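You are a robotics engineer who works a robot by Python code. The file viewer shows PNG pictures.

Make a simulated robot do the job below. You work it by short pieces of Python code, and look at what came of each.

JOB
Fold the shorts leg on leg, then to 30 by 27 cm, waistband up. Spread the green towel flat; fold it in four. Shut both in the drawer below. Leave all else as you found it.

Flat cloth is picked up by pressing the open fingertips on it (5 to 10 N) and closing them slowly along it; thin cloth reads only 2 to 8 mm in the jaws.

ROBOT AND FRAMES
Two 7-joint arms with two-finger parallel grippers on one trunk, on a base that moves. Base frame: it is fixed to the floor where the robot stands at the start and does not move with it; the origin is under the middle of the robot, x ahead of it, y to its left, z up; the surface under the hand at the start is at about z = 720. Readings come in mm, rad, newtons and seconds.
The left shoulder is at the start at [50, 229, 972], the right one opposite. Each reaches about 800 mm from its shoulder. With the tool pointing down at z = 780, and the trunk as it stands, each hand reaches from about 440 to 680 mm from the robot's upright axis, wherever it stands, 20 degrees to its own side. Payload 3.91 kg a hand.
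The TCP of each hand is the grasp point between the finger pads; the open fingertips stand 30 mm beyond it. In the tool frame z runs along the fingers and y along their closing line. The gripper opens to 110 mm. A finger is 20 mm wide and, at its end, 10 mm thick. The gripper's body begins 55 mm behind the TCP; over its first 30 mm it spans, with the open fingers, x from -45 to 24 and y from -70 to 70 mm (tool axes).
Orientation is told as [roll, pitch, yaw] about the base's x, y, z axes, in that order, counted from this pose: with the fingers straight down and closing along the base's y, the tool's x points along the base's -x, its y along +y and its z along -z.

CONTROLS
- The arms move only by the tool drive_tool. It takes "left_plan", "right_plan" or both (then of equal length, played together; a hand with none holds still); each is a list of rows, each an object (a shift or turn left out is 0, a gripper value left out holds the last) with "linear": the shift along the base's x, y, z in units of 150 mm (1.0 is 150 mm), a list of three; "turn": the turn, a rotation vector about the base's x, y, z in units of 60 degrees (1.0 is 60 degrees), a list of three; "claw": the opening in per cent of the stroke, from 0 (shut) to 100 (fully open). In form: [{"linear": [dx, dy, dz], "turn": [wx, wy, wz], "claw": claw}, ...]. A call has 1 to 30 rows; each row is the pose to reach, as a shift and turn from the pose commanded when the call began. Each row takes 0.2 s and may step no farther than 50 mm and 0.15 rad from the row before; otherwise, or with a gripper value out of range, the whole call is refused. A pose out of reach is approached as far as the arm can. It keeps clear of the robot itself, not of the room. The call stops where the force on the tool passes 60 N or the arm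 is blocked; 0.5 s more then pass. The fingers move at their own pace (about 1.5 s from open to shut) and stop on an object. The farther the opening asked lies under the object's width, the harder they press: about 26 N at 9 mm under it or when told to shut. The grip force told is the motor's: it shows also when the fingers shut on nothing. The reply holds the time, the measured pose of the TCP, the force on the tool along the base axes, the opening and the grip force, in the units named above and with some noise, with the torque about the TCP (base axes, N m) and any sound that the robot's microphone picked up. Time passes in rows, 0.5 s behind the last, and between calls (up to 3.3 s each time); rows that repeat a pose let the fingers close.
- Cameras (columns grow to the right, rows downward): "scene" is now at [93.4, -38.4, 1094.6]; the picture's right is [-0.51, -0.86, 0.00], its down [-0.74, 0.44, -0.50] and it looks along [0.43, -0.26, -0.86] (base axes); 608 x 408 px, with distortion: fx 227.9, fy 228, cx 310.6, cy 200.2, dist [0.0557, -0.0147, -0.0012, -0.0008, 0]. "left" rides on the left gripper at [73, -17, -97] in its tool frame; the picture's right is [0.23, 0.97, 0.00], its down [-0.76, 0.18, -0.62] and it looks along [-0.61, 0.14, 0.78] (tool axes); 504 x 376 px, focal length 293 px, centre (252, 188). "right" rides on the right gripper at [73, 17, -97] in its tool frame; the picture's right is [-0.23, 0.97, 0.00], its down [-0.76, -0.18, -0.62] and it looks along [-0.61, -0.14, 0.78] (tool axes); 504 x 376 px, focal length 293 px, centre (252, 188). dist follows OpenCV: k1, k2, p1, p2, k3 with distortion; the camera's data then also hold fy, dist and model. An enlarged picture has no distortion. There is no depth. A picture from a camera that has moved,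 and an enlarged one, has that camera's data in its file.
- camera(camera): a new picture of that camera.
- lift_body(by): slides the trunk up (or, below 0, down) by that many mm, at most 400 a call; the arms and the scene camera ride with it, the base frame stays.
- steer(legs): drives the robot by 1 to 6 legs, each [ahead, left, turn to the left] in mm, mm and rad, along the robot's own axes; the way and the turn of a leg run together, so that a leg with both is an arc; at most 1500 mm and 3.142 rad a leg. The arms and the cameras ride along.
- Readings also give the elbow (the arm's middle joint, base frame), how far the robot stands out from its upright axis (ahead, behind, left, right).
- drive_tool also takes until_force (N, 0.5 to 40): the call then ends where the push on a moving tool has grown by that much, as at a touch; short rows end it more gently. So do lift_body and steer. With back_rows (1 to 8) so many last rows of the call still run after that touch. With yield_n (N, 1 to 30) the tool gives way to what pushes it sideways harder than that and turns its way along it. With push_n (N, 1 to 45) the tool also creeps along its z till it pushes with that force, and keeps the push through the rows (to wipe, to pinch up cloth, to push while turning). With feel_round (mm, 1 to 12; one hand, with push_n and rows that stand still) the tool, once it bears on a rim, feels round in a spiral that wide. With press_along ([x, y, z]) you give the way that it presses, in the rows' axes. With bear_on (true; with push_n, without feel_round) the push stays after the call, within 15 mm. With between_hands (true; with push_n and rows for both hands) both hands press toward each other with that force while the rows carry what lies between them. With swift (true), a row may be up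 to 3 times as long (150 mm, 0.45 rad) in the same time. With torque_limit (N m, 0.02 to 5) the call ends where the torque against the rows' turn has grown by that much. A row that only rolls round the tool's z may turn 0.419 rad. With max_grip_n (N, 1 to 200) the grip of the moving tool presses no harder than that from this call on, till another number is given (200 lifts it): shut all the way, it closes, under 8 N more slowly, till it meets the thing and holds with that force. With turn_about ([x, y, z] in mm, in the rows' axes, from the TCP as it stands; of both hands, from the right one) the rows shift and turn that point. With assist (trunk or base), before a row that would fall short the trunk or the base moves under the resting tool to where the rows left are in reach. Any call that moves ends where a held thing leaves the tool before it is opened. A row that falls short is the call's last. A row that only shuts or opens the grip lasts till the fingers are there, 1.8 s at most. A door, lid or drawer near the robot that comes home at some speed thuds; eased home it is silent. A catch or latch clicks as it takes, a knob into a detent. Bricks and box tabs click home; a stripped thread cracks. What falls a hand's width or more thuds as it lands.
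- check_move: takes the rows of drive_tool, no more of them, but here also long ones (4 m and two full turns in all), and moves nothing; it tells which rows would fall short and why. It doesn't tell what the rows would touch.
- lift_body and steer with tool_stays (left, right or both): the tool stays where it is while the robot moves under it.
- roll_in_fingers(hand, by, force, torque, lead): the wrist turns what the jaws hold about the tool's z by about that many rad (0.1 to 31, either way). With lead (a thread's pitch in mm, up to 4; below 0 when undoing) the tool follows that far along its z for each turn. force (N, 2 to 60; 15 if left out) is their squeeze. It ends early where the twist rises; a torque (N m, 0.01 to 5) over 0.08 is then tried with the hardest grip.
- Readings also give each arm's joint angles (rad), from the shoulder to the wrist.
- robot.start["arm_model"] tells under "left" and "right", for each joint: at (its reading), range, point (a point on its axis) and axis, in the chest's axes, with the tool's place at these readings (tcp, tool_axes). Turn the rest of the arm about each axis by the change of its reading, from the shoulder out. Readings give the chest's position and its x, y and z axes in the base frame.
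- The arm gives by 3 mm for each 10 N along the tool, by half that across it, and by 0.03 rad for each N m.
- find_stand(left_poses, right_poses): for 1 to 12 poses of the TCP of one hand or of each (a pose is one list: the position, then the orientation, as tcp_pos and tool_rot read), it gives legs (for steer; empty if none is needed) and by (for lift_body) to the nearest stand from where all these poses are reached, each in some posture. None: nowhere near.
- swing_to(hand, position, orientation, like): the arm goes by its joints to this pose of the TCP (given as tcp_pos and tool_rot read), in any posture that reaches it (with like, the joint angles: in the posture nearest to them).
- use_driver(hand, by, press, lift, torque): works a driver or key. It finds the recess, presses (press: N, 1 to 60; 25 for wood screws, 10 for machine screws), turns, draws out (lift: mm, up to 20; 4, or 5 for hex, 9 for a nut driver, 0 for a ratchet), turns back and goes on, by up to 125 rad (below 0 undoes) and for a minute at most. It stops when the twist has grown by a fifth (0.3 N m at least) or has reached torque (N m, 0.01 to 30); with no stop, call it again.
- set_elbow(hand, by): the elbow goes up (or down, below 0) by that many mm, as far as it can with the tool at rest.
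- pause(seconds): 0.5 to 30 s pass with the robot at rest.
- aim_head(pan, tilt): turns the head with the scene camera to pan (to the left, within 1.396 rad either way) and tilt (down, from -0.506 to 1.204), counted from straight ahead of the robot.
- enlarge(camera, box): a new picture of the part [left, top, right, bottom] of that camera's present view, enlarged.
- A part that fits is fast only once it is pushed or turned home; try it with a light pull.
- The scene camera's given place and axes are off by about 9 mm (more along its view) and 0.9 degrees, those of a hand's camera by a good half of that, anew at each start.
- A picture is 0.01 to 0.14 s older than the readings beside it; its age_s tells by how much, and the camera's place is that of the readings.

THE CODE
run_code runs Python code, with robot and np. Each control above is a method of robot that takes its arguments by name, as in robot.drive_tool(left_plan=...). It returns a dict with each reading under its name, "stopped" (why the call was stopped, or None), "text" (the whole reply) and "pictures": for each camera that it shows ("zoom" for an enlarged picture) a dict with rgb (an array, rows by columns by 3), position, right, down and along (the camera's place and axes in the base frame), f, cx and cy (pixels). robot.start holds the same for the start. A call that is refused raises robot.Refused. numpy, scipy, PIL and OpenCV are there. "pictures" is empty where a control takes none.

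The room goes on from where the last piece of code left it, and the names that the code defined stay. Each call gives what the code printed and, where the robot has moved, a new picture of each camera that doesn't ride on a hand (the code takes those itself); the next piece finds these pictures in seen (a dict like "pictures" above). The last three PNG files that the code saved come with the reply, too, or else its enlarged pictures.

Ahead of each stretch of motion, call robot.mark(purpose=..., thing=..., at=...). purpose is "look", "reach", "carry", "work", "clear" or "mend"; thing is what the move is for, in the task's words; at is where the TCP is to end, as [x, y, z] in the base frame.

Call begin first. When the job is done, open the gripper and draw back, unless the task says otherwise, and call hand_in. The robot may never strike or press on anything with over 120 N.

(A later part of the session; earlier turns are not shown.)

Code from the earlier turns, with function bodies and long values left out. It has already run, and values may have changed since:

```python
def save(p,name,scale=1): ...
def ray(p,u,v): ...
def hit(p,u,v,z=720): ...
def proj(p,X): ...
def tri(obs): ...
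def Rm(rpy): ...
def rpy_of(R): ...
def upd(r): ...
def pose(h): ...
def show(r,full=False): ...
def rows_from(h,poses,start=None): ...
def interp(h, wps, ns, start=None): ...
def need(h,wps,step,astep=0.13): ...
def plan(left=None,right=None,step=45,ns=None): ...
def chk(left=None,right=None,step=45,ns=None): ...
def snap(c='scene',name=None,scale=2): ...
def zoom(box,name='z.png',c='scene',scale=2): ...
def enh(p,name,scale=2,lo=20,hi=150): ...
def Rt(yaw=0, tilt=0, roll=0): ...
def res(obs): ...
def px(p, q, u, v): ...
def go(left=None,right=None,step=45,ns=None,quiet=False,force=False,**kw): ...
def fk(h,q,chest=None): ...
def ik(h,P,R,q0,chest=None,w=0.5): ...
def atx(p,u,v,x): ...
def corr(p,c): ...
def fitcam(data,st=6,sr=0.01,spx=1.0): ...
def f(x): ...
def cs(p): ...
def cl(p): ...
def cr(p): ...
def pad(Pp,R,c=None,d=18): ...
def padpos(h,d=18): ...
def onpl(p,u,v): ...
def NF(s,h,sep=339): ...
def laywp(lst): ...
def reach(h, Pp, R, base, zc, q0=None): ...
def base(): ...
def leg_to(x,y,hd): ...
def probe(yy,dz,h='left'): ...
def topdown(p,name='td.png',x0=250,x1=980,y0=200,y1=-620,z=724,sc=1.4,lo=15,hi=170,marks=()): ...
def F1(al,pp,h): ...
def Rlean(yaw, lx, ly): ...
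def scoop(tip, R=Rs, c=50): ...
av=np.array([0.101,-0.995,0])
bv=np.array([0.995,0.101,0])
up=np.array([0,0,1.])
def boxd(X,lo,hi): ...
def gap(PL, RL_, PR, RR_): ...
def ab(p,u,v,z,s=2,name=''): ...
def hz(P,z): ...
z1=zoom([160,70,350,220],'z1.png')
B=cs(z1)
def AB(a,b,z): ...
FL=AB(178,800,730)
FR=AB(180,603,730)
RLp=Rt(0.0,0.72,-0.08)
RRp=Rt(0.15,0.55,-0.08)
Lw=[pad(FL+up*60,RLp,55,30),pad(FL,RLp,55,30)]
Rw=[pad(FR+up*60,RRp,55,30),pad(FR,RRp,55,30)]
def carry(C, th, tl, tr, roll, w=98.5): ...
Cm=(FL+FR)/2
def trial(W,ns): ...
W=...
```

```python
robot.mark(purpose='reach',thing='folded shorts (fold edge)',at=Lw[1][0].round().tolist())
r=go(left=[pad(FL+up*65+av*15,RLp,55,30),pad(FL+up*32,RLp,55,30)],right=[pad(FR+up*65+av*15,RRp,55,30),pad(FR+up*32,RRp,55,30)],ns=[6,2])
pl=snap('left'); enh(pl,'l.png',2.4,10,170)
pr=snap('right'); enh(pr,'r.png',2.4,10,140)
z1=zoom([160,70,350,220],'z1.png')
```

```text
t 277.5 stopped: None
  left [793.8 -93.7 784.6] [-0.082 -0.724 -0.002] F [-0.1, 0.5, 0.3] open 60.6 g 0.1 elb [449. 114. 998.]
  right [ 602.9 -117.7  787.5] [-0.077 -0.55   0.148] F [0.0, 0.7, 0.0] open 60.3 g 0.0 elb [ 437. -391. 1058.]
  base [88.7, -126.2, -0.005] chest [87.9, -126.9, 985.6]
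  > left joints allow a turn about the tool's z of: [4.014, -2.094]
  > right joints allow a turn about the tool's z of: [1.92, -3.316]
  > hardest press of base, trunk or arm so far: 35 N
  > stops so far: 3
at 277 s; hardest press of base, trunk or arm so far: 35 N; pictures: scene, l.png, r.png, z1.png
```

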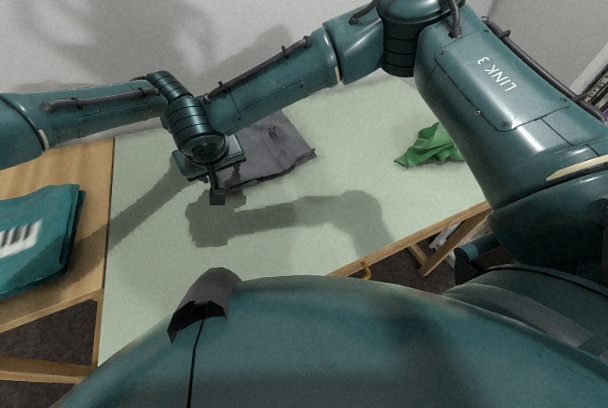

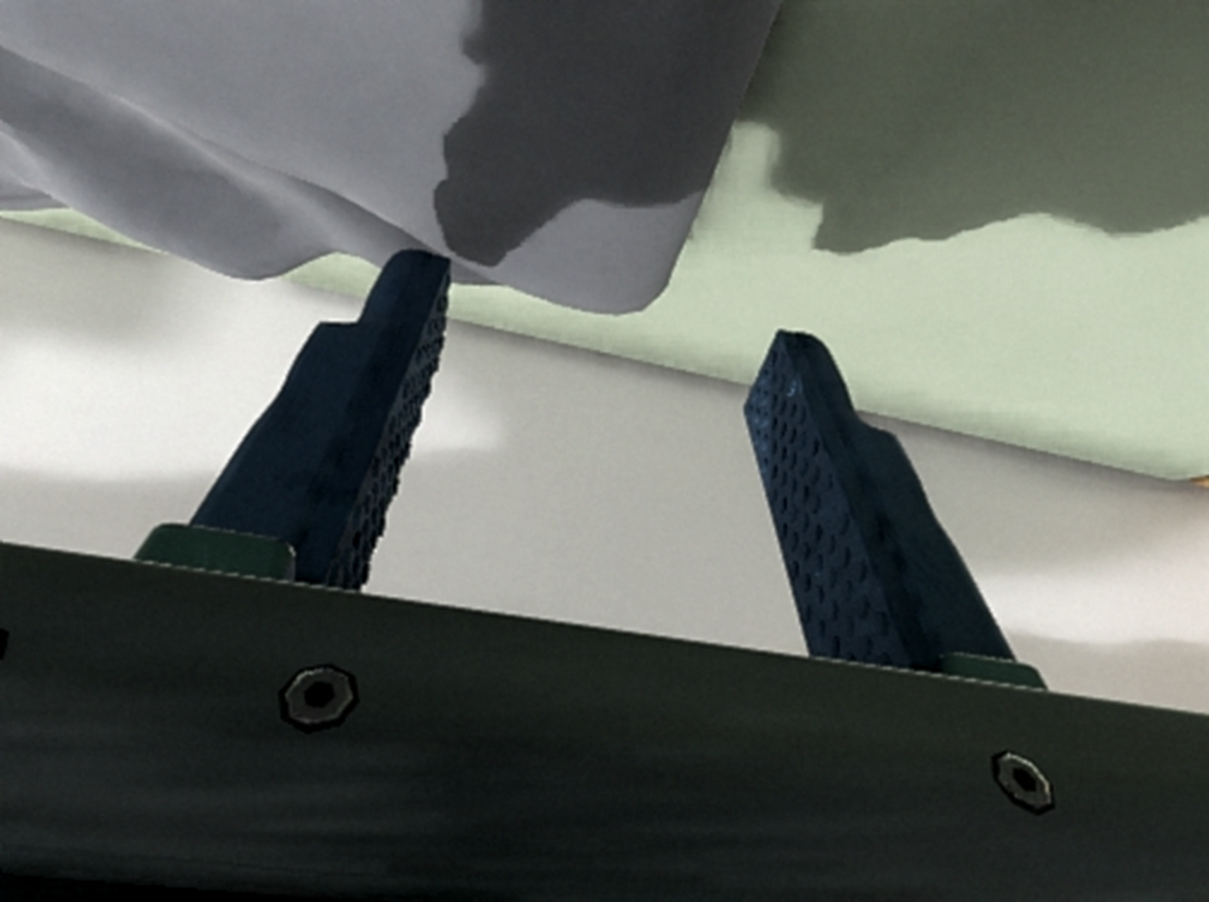

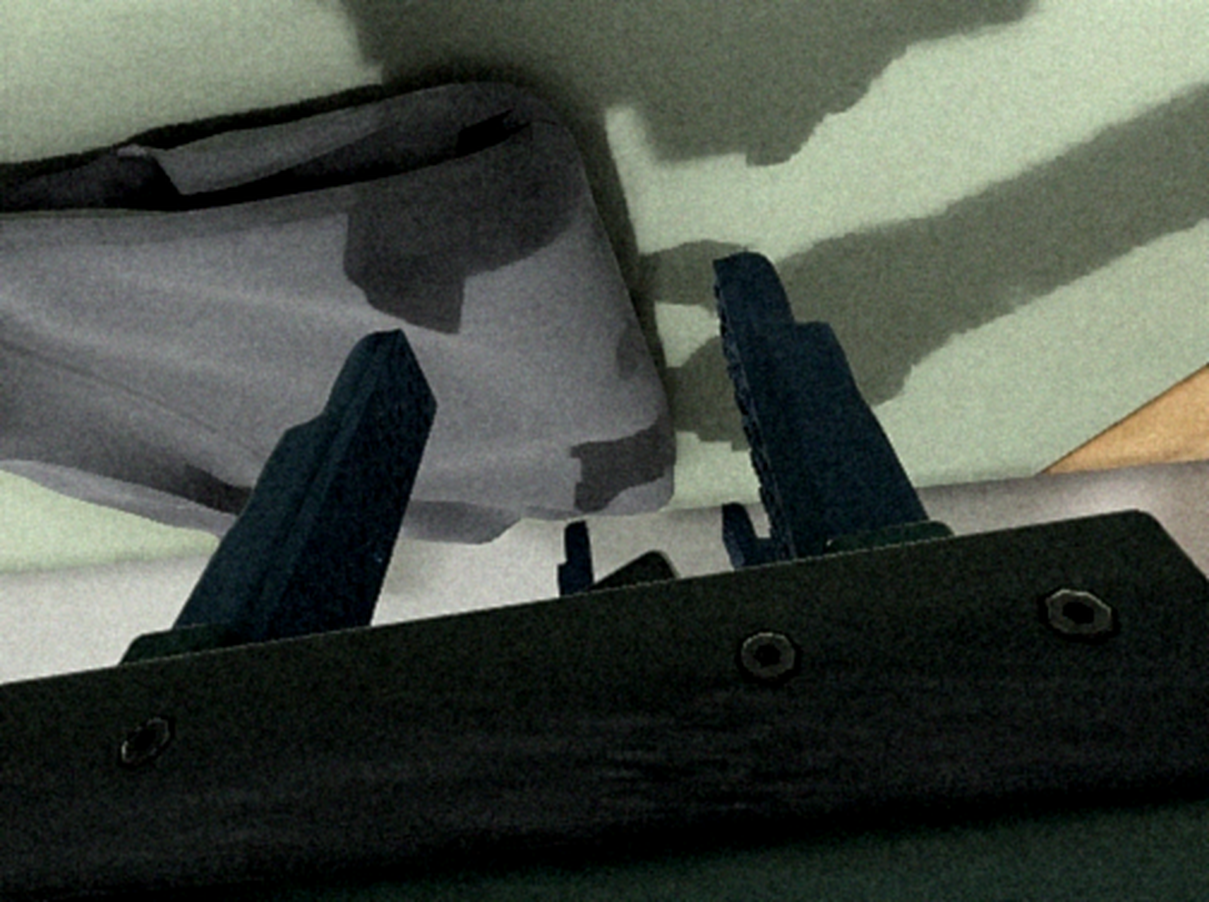

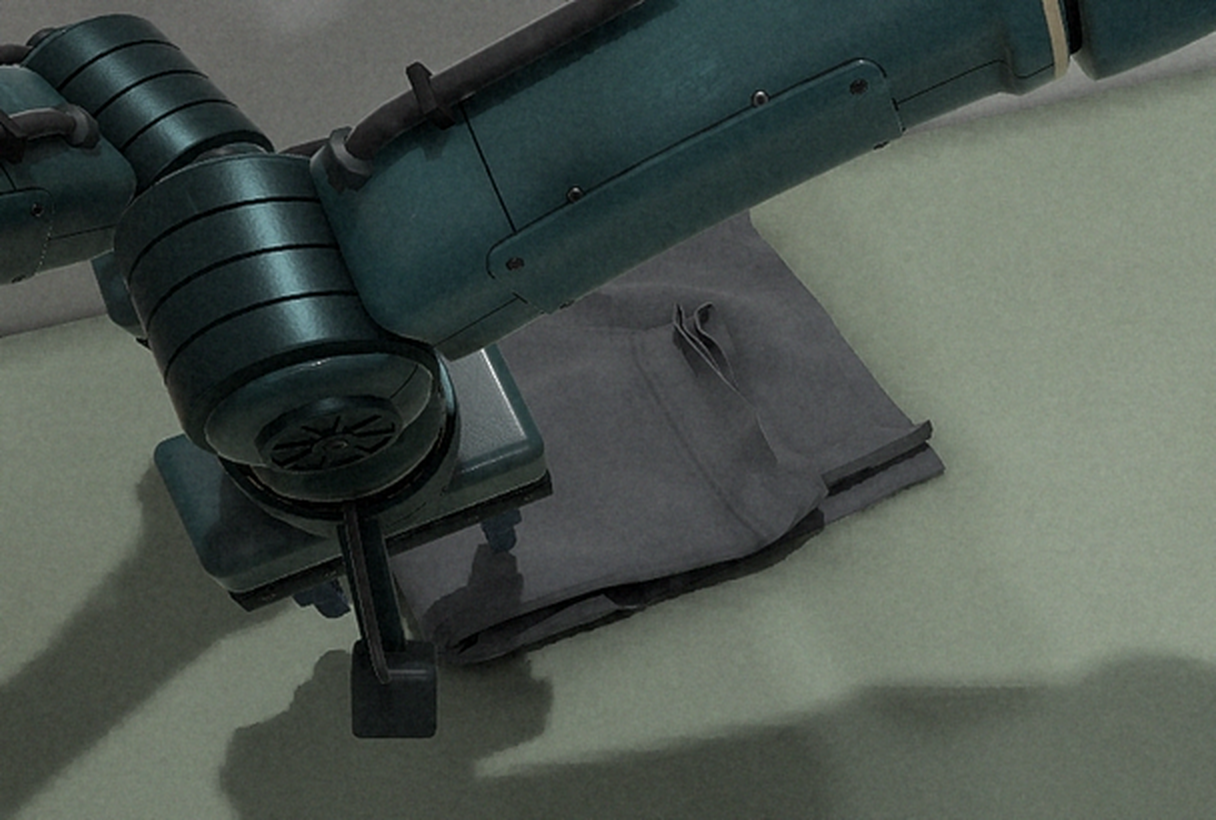

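```python
A2=cl(pl);C2=cr(pr);B=cs(z1)
for u,v,z in ((778,0,733),(725,150,733),(668,285,735),(625,313,738),(500,284,730),(400,228,730)): ab(A2,u,v,z,2.4,'L')
for u,v,z in ((570,130,732),(610,240,733),(650,350,733),(674,480,735),(490,83,725),(400,175,738)): ab(C2,u,v,z,2.4,'R')
for u,v,z in ((944,470,722),(890,398,726),(810,297,726),(750,222,726)): ab(B,u,v,z,2,'hem')
```

```text
L [759.9 -88.1 733. ] a 164.5 b 747.2
L [790.4 -85.9 733. ] a 165.3 b 777.7
L [841.3 -84.6 735. ] a 169.1 b 828.5
L [857.1 -92.1 738. ] a 178.2 b 843.5
L [ 878.7 -127.4  730. ] a 215.5 b 861.5
L [ 858.6 -152.6  730. ] a 238.6 b 838.9
R [ 596.2 -112.3  732. ] a 172.0 b 581.8
R [ 628.1 -107.6  733. ] a 170.5 b 614.1
R [ 682.7 -100.   733. ] a 168.5 b 669.2
R [812.2 -92.  735. ] a 173.6 b 798.8
R [ 590.6 -125.6  725. ] a 184.6 b 574.9
R [ 596.1 -143.4  738. ] a 202.9 b 578.7
hem [ 629.1 -362.2  722. ] a 424.0 b 589.4
hem [ 688.4 -357.4  726. ] a 425.1 b 648.9
hem [ 791.9 -350.6  726. ] a 428.8 b 752.6
hem [ 881.6 -344.4  726. ] a 431.7 b 842.4
at 277 s; hardest press of base, trunk or arm so far: 35 N; pictures: none, as the robot has not moved
```

```python
FL=AB(183,812,733); FR=AB(187,600,732)
RLp=Rt(0.03,0.75,-0.13); RRp=Rt(0.15,0.55,-0.13)
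r=go(left=[pad(FL+up*2,RLp,48,30)],right=[pad(FR+up*2,RRp,48,30)],ns=[3])
if not r['stopped']:
    r=upd(robot.drive_tool(left_plan=[{}]*4,right_plan=[{}]*4,push_n=7)); show(r)
    print(padpos('left',30),padpos('right',30))
pl=snap('left'); enh(pl,'l.png',2.4,10,170)
pr=snap('right'); enh(pr,'r.png',2.4,10,140)
```

```text
t 278.7 stopped: None
  left [806.  -96.5 757.6] [-0.126 -0.747  0.028] F [-0.7, 0.7, 1.2] open 52.5 g 0.1 elb [449. 103. 975.]
  right [ 599.6 -124.3  759.5] [-0.134 -0.553  0.155] F [0.6, 1.4, 1.2] open 52.2 g 0.0 elb [ 441. -382. 1044.]
  base [88.7, -126.2, -0.005] chest [87.9, -126.8, 985.6]
  > left joints allow a turn about the tool's z of: [4.014, -2.094]
  > right joints allow a turn about the tool's z of: [2.094, -3.491]
  > hardest press of base, trunk or arm so far: 35 N
  > stops so far: 3
t 279.9 stopped: None
  left [808.3 -97.6 755.6] [-0.128 -0.747  0.028] F [-1.5, 1.4, 3.1] open 52.5 g 0.1 elb [449.  99. 972.]
  right [ 602.1 -124.5  755.5] [-0.136 -0.553  0.157] F [-0.2, 1.1, 3.2] open 52.2 g 0.1 elb [ 442. -381. 1040.]
  base [88.7, -126.2, -0.005] chest [87.7, -126.6, 985.5]
  > left joints allow a turn about the tool's z of: [4.014, -2.094]
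  > right joints allow a turn about the tool's z of: [2.094, -3.491]
  > hardest press of base, trunk or arm so far: 35 N
  > stops so far: 3
[ 828.6157557  -100.86203463  733.76816086] [ 618.15572918 -126.07641644  730.20714584]
at 281 s; hardest press of base, trunk or arm so far: 35 N; pictures: scene, l.png, r.png
```

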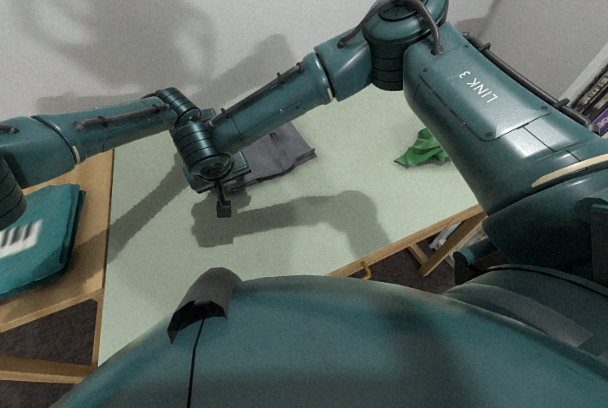

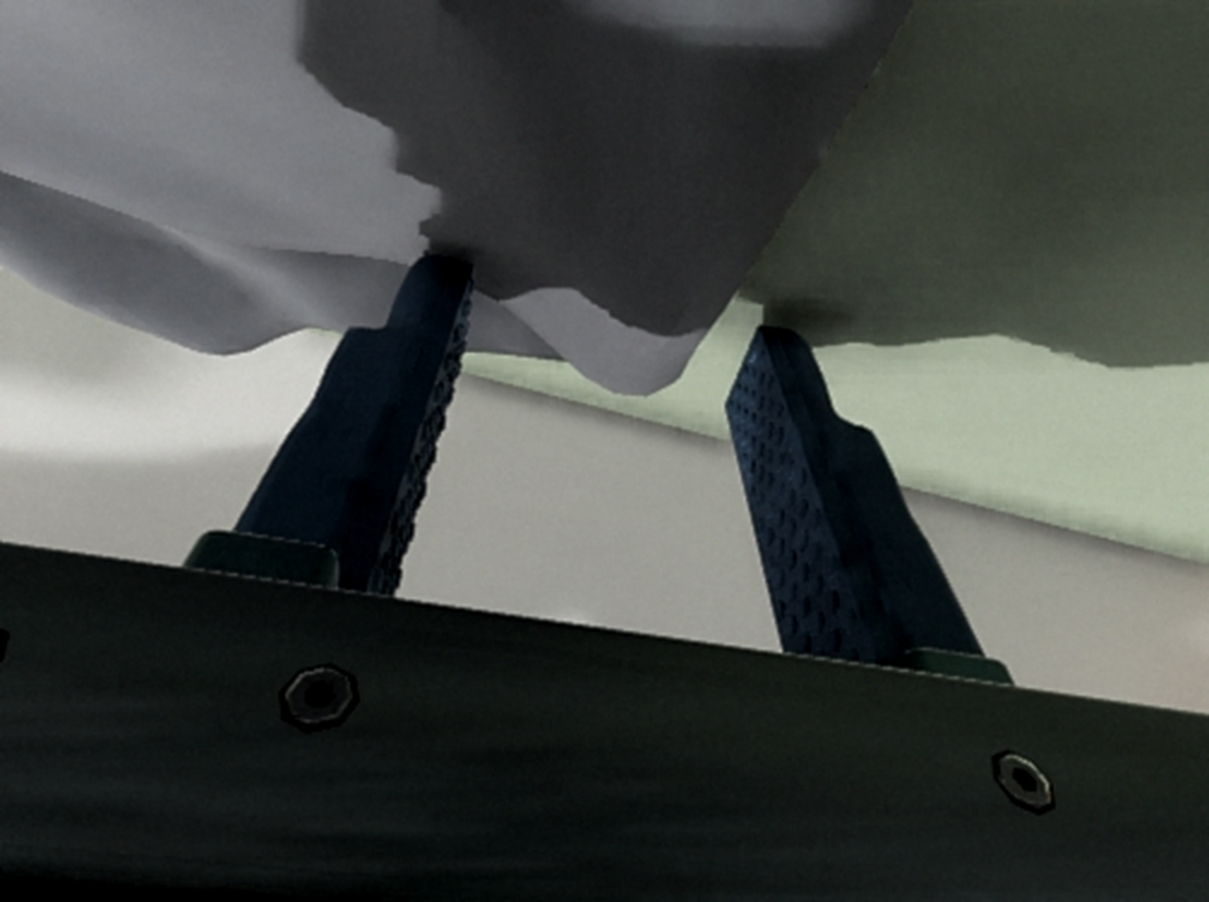

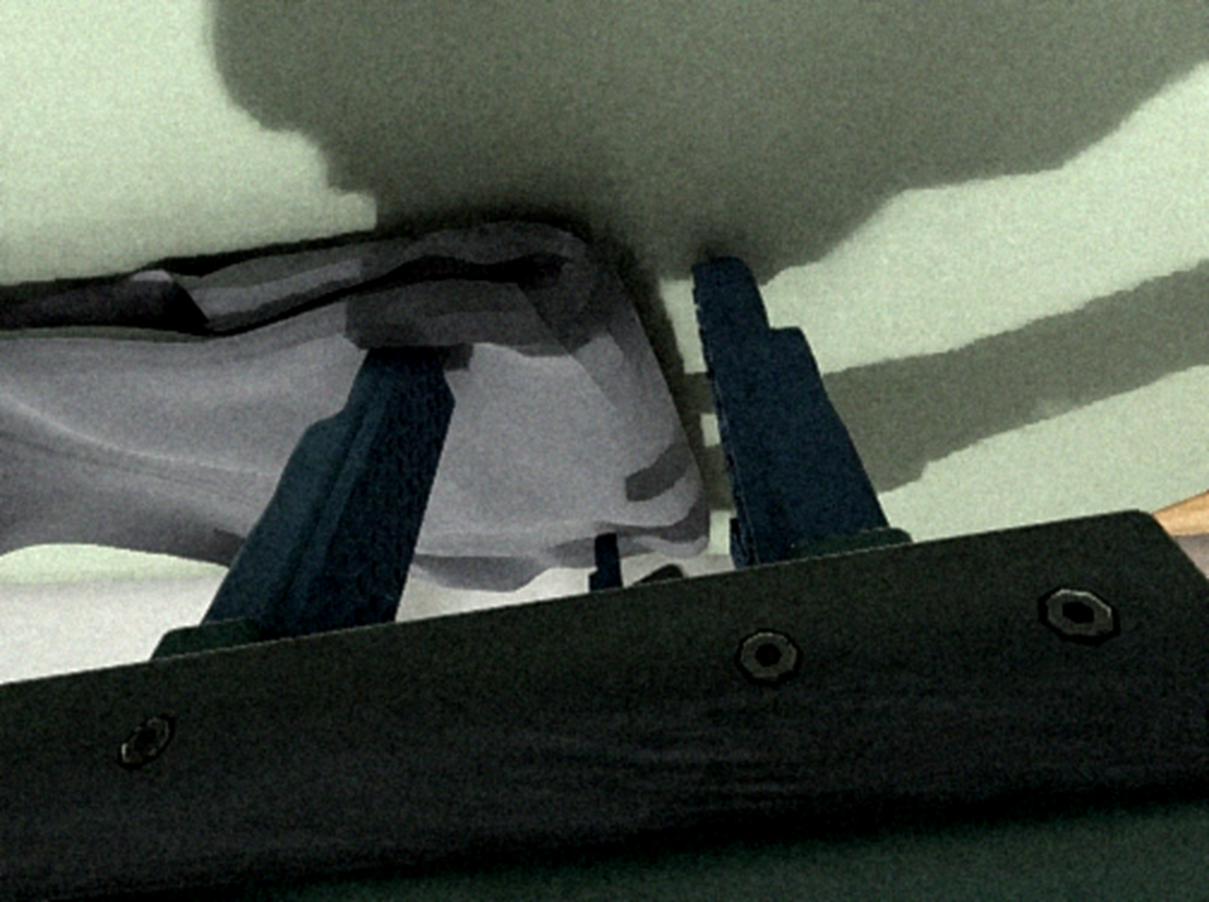

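```python
d=[{'linear':[0,0,-1.5/150]},{'linear':[0,0,-1.5/150],'claw':0}]
r=upd(robot.drive_tool(left_plan=d,right_plan=d,push_n=7)); show(r)
print(padpos('left',30),padpos('right',30))
pl=snap('left'); enh(pl,'l.png',2.4,10,170)
pr=snap('right'); enh(pr,'r.png',2.4,10,140)
z1=zoom([160,70,350,220],'z1.png')
```

```text
t 286.1 stopped: None
  left [809.7 -97.7 757.2] [-0.129 -0.754  0.035] F [-1.6, 1.5, 8.9] open 11.7 g 25.8 elb [449.  97. 971.]
  right [ 603.9 -124.2  754.6] [-0.133 -0.567  0.154] F [1.0, 2.0, 8.3] open 9.0 g 25.9 elb [ 442. -381. 1038.]
  base [88.7, -126.2, -0.005] chest [86.8, -126.8, 985.3]
  > left joints allow a turn about the tool's z of: [4.014, -2.094]
  > right joints allow a turn about the tool's z of: [2.094, -3.491]
  > hardest press of base, trunk or arm so far: 35 N
  > stops so far: 3
[ 830.18873608 -100.84424177  735.51301225] [ 620.29203852 -125.68137087  729.5180022 ]
at 286 s; hardest press of base, trunk or arm so far: 35 N; pictures: scene, l.png, r.png, z1.png
```

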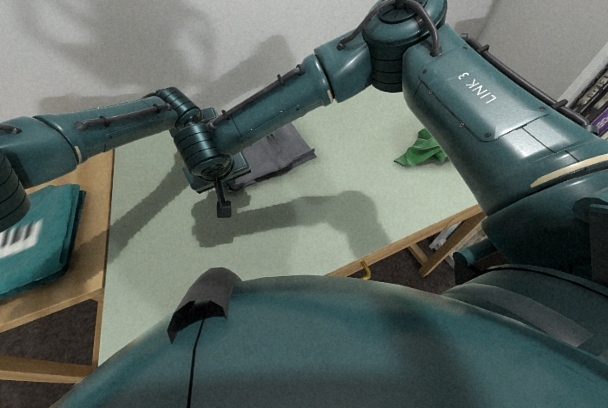

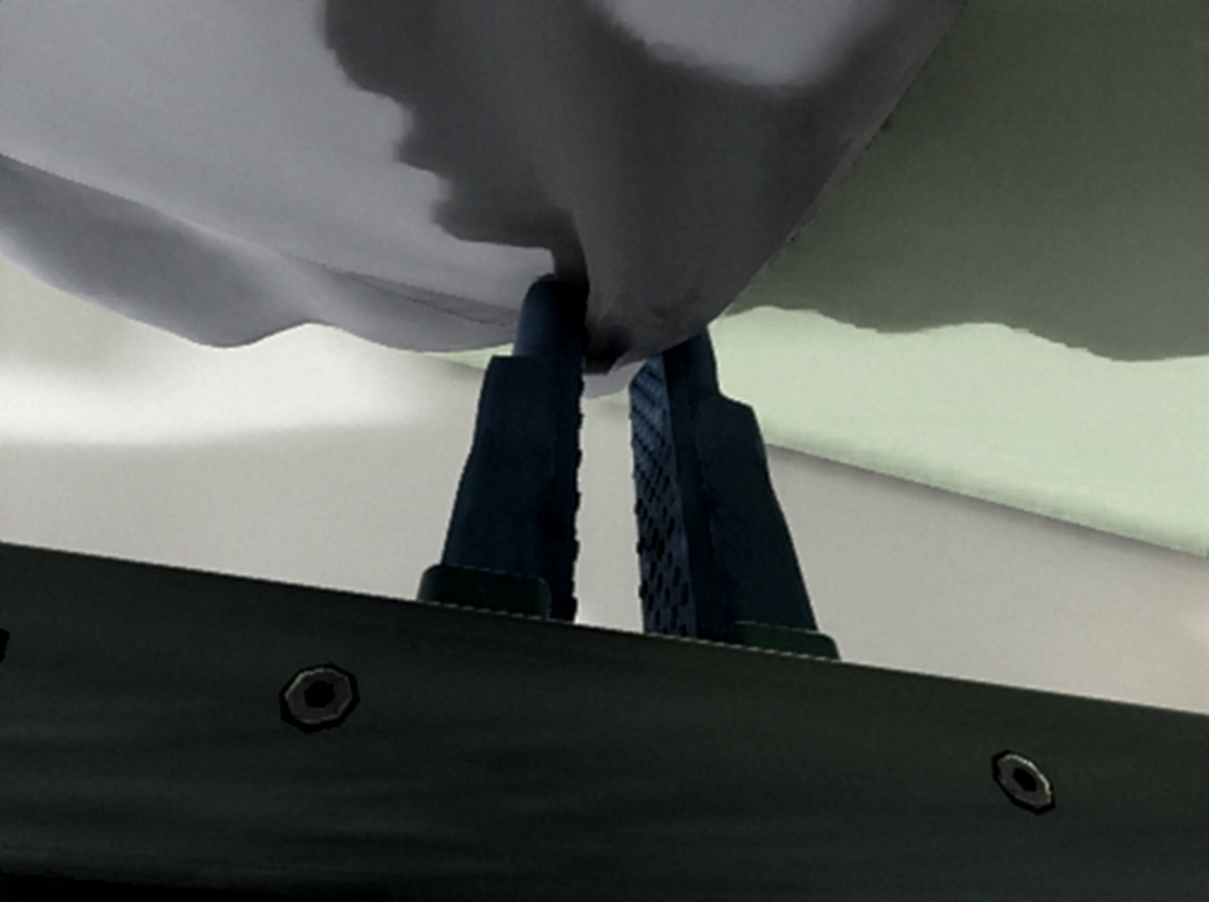

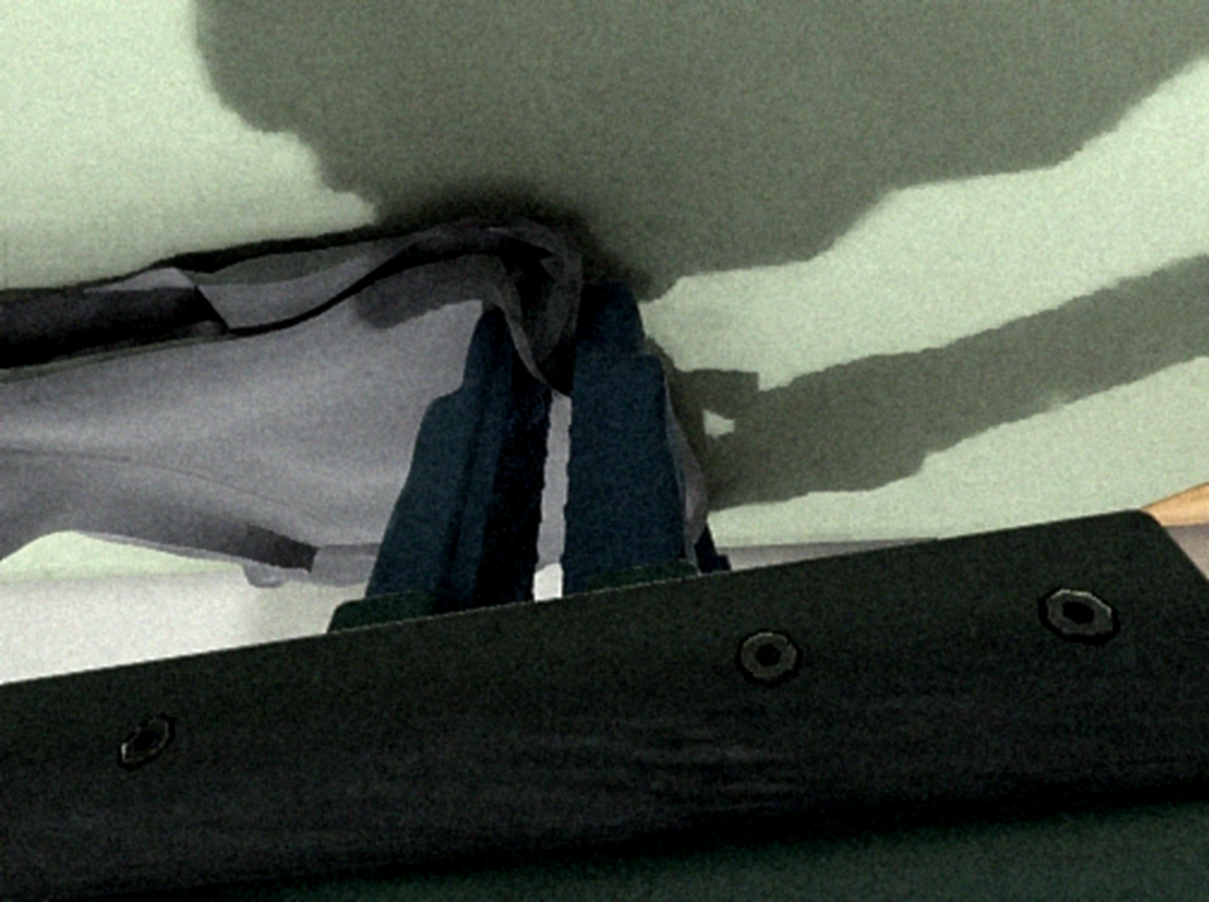

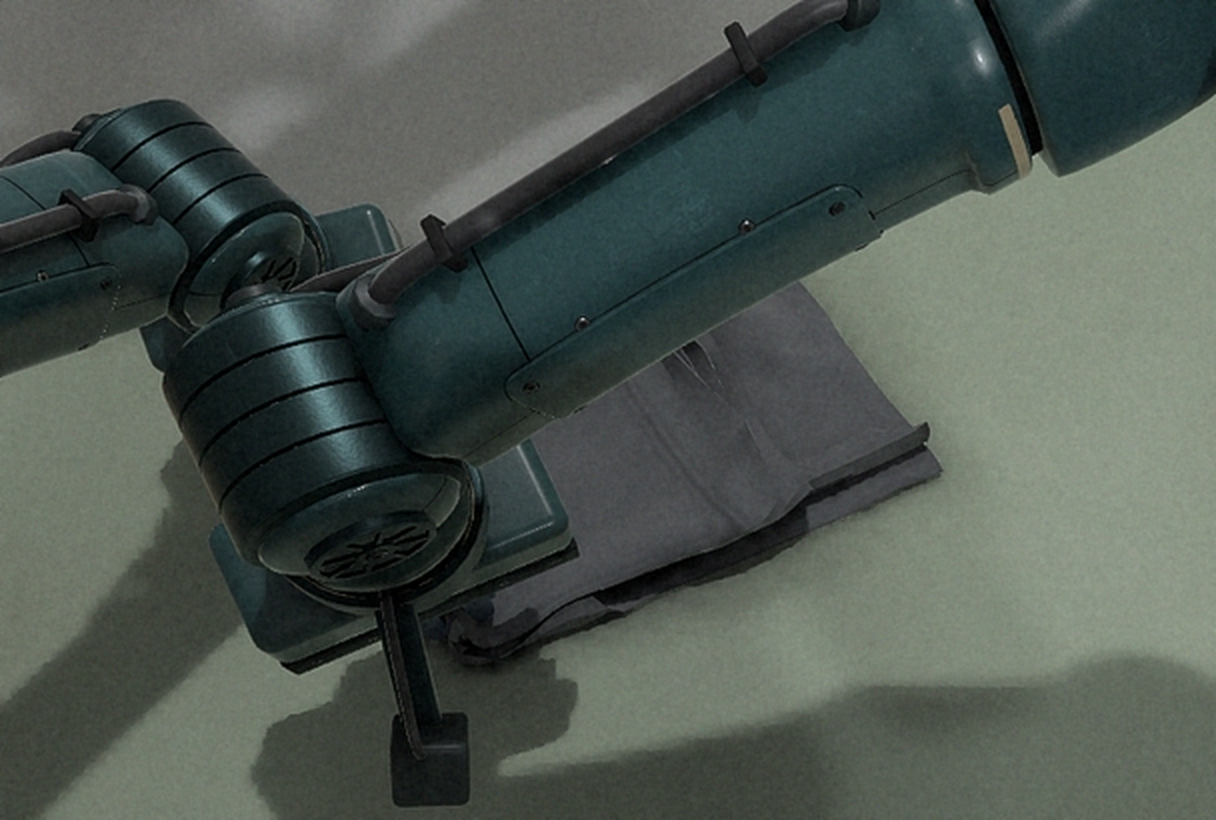

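```python
w=105.3
W=[carry([722,-110,765],0.12,0.74,0.57,-0.08,w),carry([690,-80,880],0.17,0.72,0.58,-0.05,w),carry([670,-50,1005],0.45,0.7,0.62,-0.2,w),carry([730,-25,1005],1.58,0.45,0.37,-0.68,w)]
robot.mark(purpose='carry',thing='folded shorts (to the front left, out of the towel\'s way)',at=[370,80,770])
r=go(left=[w_[0] for w_ in W],right=[w_[1] for w_ in W],ns=[2,4,5,12])
pl=snap('left'); enh(pl,'l.png',2.4,10,170)
pr=snap('right'); enh(pr,'r.png',2.4,10,140)
z1=zoom([60,0,330,200],'z1.png')
```

```text
t 291.9 stopped: None
  left [ 709.6   72.4 1020.1] [-0.677 -0.441  1.472] F [0.2, -0.9, -1.2] open 5.4 g 18.6 elb [ 380.  240. 1125.]
  right [ 712.8 -140.6 1022.3] [-0.675 -0.363  1.621] F [-0.1, 3.0, -1.4] open 7.2 g 22.6 elb [ 415. -431. 1104.]
  base [88.7, -126.2, -0.005] chest [88.2, -126.6, 986.3]
  > left joints allow a turn about the tool's z of: [5.236, -0.873]
  > right joints allow a turn about the tool's z of: [3.491, -2.443]
  > hardest press of base, trunk or arm so far: 35 N
  > stops so far: 3
at 293 s; hardest press of base, trunk or arm so far: 35 N; pictures: scene, l.png, r.png, z1.png
```

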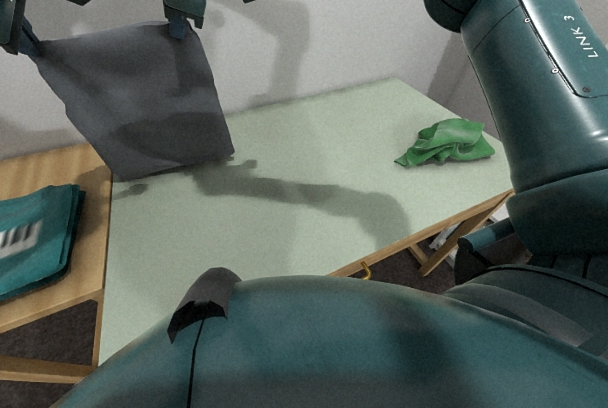

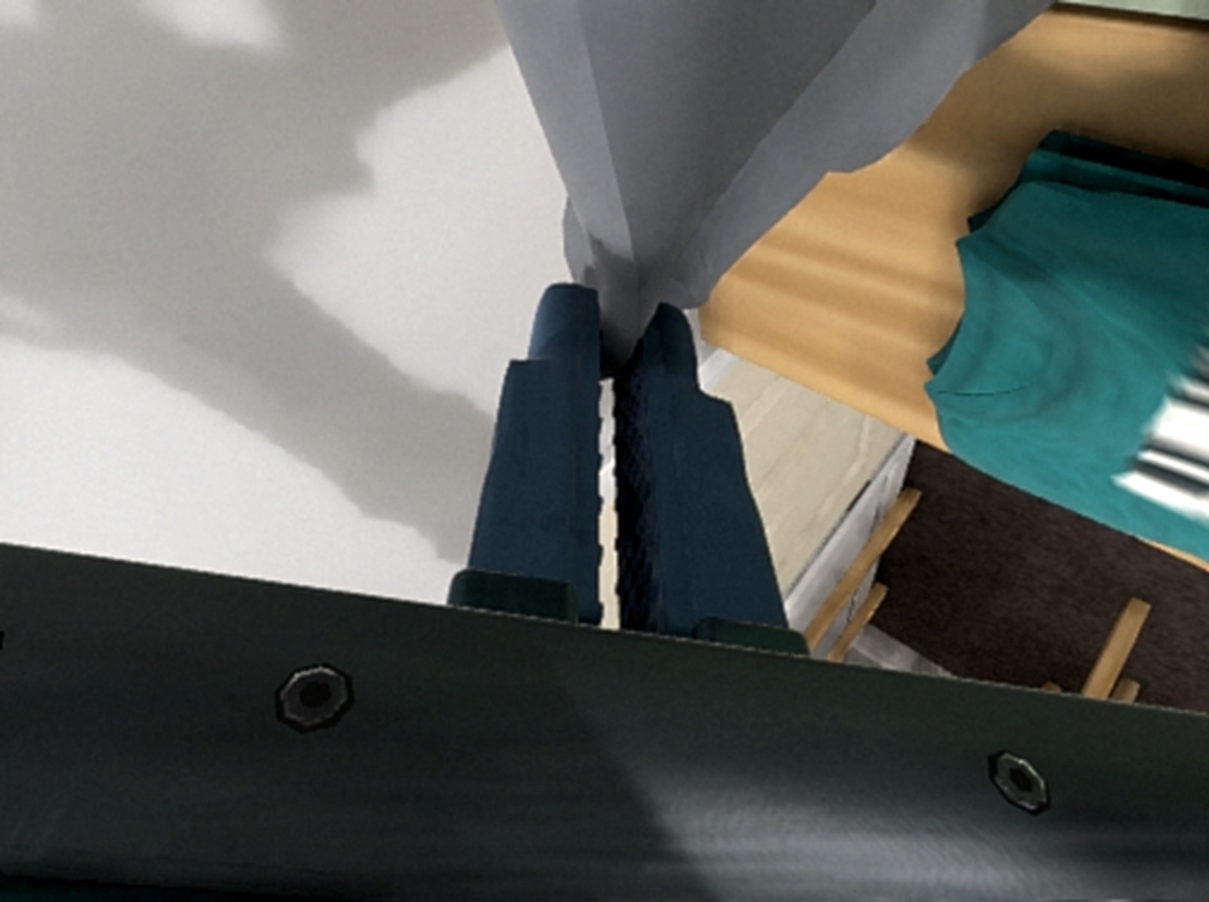

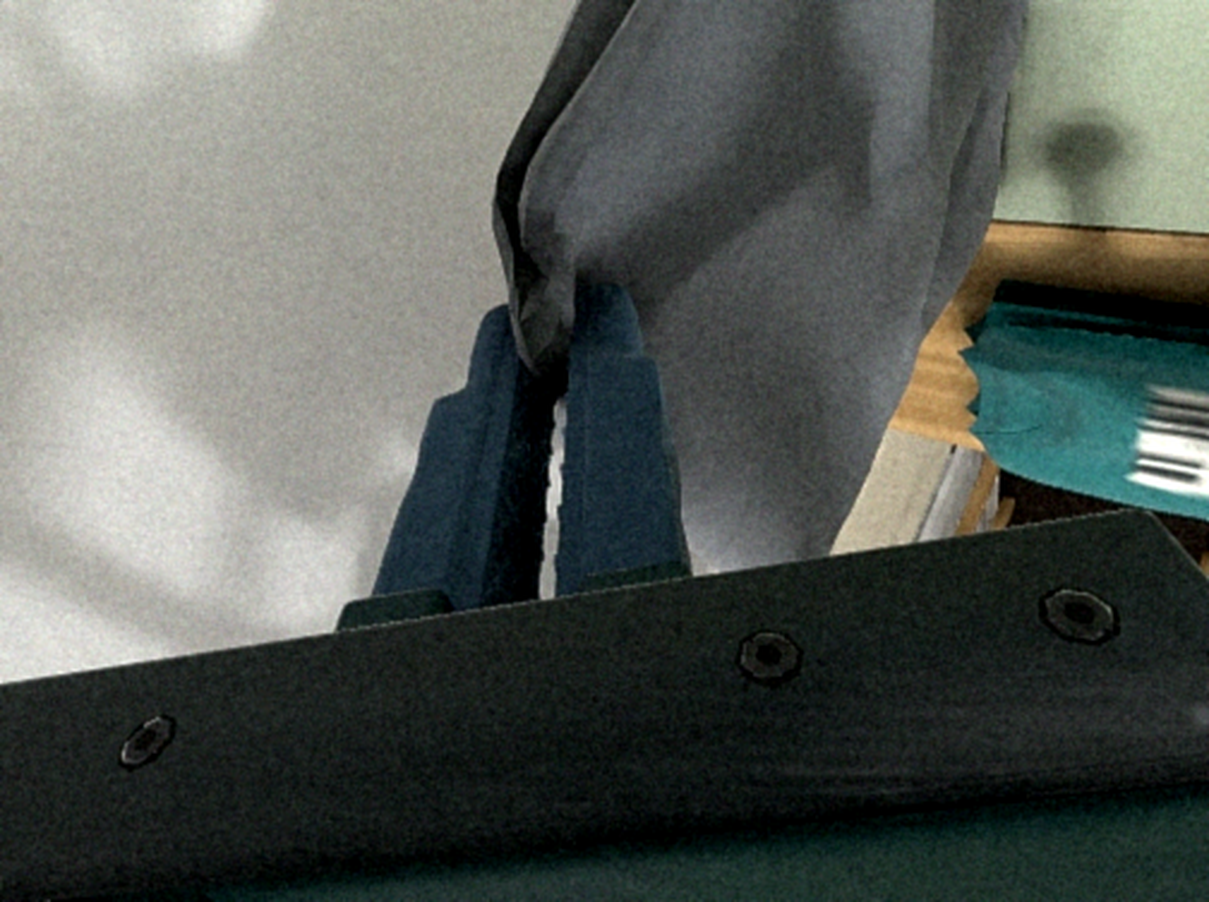

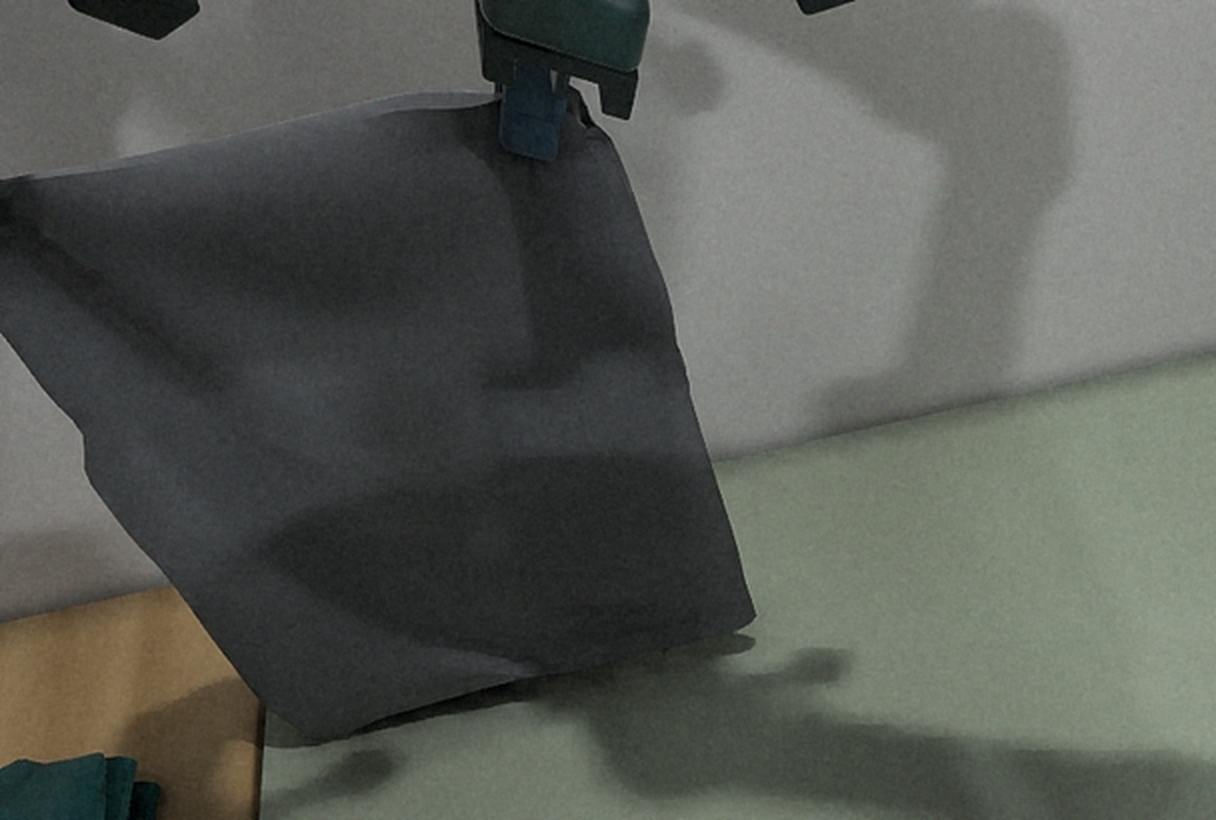

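```python
B=cs(z1)
for u,v,n in ((755,620,'hem R'),(530,675,'hem mid'),(315,745,'hem L'),(262,700,'edge L'),(86,470,'bump'),(600,130,'top R')):
    print(n,atx(B,u/2,v/2,730).round(0),hit(B,u/2,v/2,720).round(0))
z2=zoom([90,130,200,200],'z2.png'); enh(z2,'z2.png',2,10,130)
z3=zoom([0,0,130,130],'z3.png'); enh(z3,'z3.png',2,10,130)
```

```text
hem R [ 730. -155.  724.] [ 735. -156.  720.]
hem mid [730. -15. 724.] [735. -14. 720.]
hem L [730. 112. 711.] [718. 106. 720.]
edge L [730. 117. 750.] [773. 138. 720.]
bump [730. 109. 892.] [1113.  289.  720.]
top R [ 730. -154.  998.] [1820. -164.  720.]
at 293 s; hardest press of base, trunk or arm so far: 35 N; pictures: z2.png, z3.png
```

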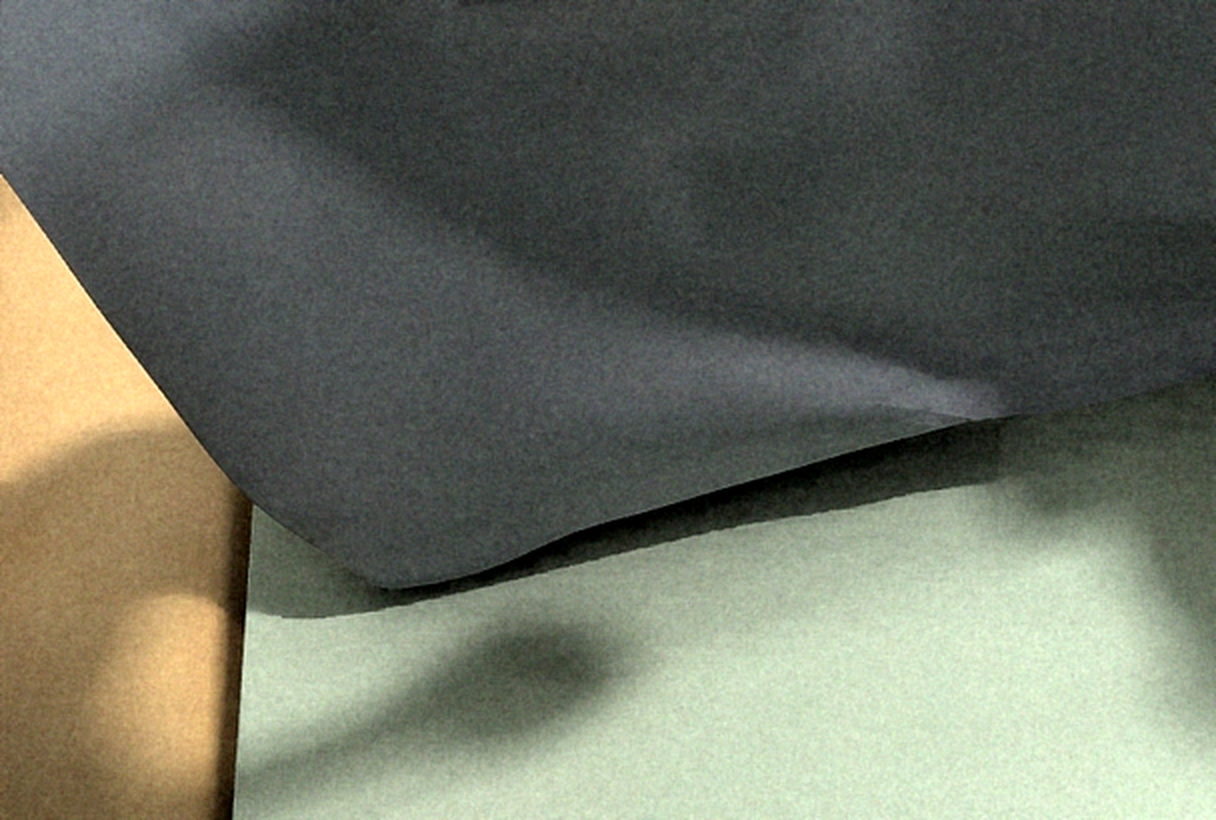

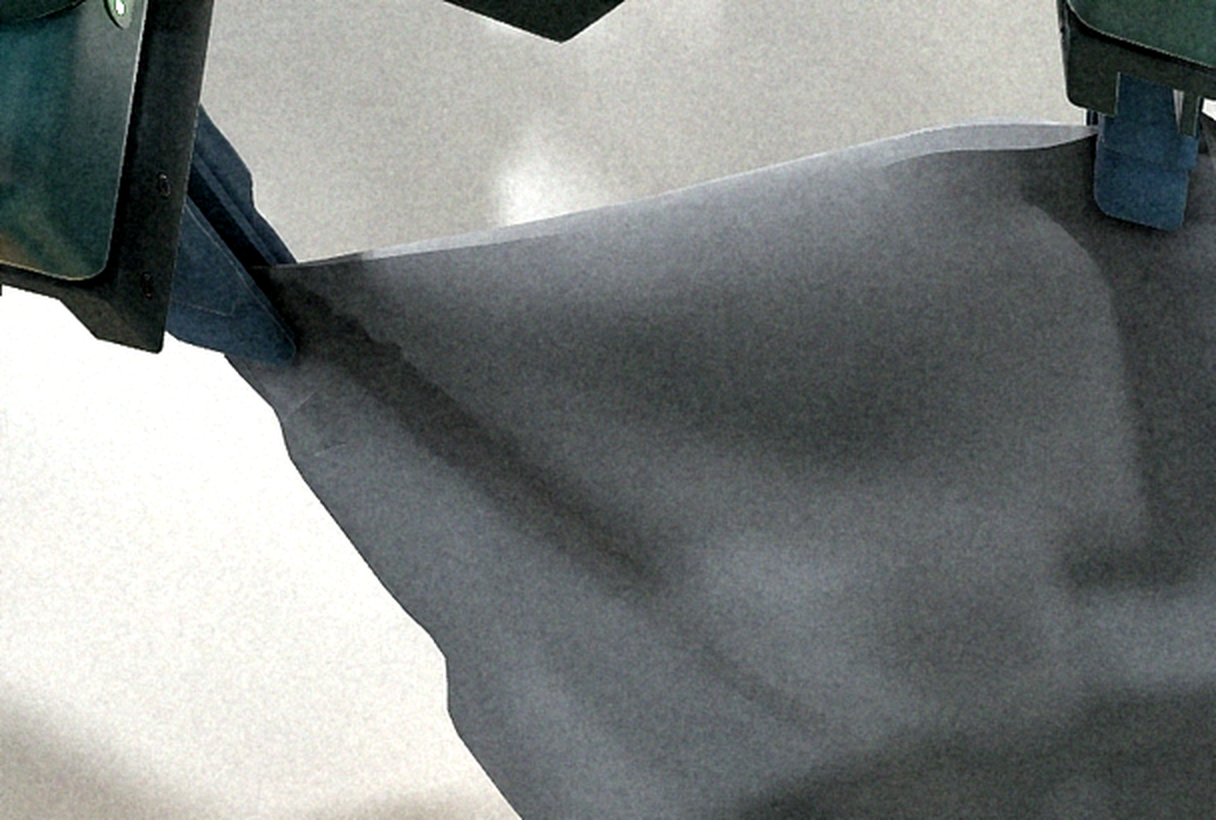

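```python
W=[carry([685,-30,1000],1.59,0.45,0.37,-0.66,w),carry([555,-48,875],1.608,0.45,0.37,-0.6,w)]
r=go(left=[w_[0] for w_ in W],right=[w_[1] for w_ in W],ns=[2,6])
if not r['stopped']:
    r=upd(robot.steer(legs=[leg_to(-130,-126,0.0)])); show(r)
print(padpos('left',30),padpos('right',30))
pl=snap('left'); enh(pl,'l.png',2.4,10,170)
pr=snap('right'); enh(pr,'r.png',2.4,10,140)
p=snap('scene','s0.png')
```

```text
t 294.8 stopped: None
  left [533.1  47.2 897.4] [-0.595 -0.452  1.503] F [0.1, -0.6, -0.5] open 5.4 g 19.1 elb [ 367.  273. 1110.]
  right [ 542.1 -162.8  898.7] [-0.604 -0.37   1.656] F [-0.3, 2.3, -1.2] open 7.2 g 23.4 elb [ 383. -522. 1079.]
  base [88.7, -126.2, -0.005] chest [88.1, -126.6, 985.9]
  > left joints allow a turn about the tool's z of: [5.934, -0.175]
  > right joints allow a turn about the tool's z of: [3.491, -3.316]
  > hardest press of base, trunk or arm so far: 35 N
  > stops so far: 3
t 296.7 stopped: None
  left [309.7  50.3 897.8] [-0.595 -0.452  1.511] F [0.2, -0.5, -0.7] open 5.4 g 18.9 elb [ 141.  274. 1110.]
  right [ 320.5 -160.4  899. ] [-0.604 -0.368  1.665] F [-0.2, 2.3, -0.9] open 7.2 g 22.7 elb [ 164. -520. 1079.]
  base [-134.6, -128.1, 0.005] chest [-134.2, -127.6, 985.5]
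  > hardest press of base, trunk or arm so far: 35 N
  > stops so far: 3
[327.13368468  60.12691637 875.45054021] [ 336.62706029 -149.95371088  875.96105536]
at 299 s; hardest press of base, trunk or arm so far: 35 N; pictures: scene, l.png, r.png, s0.png
```

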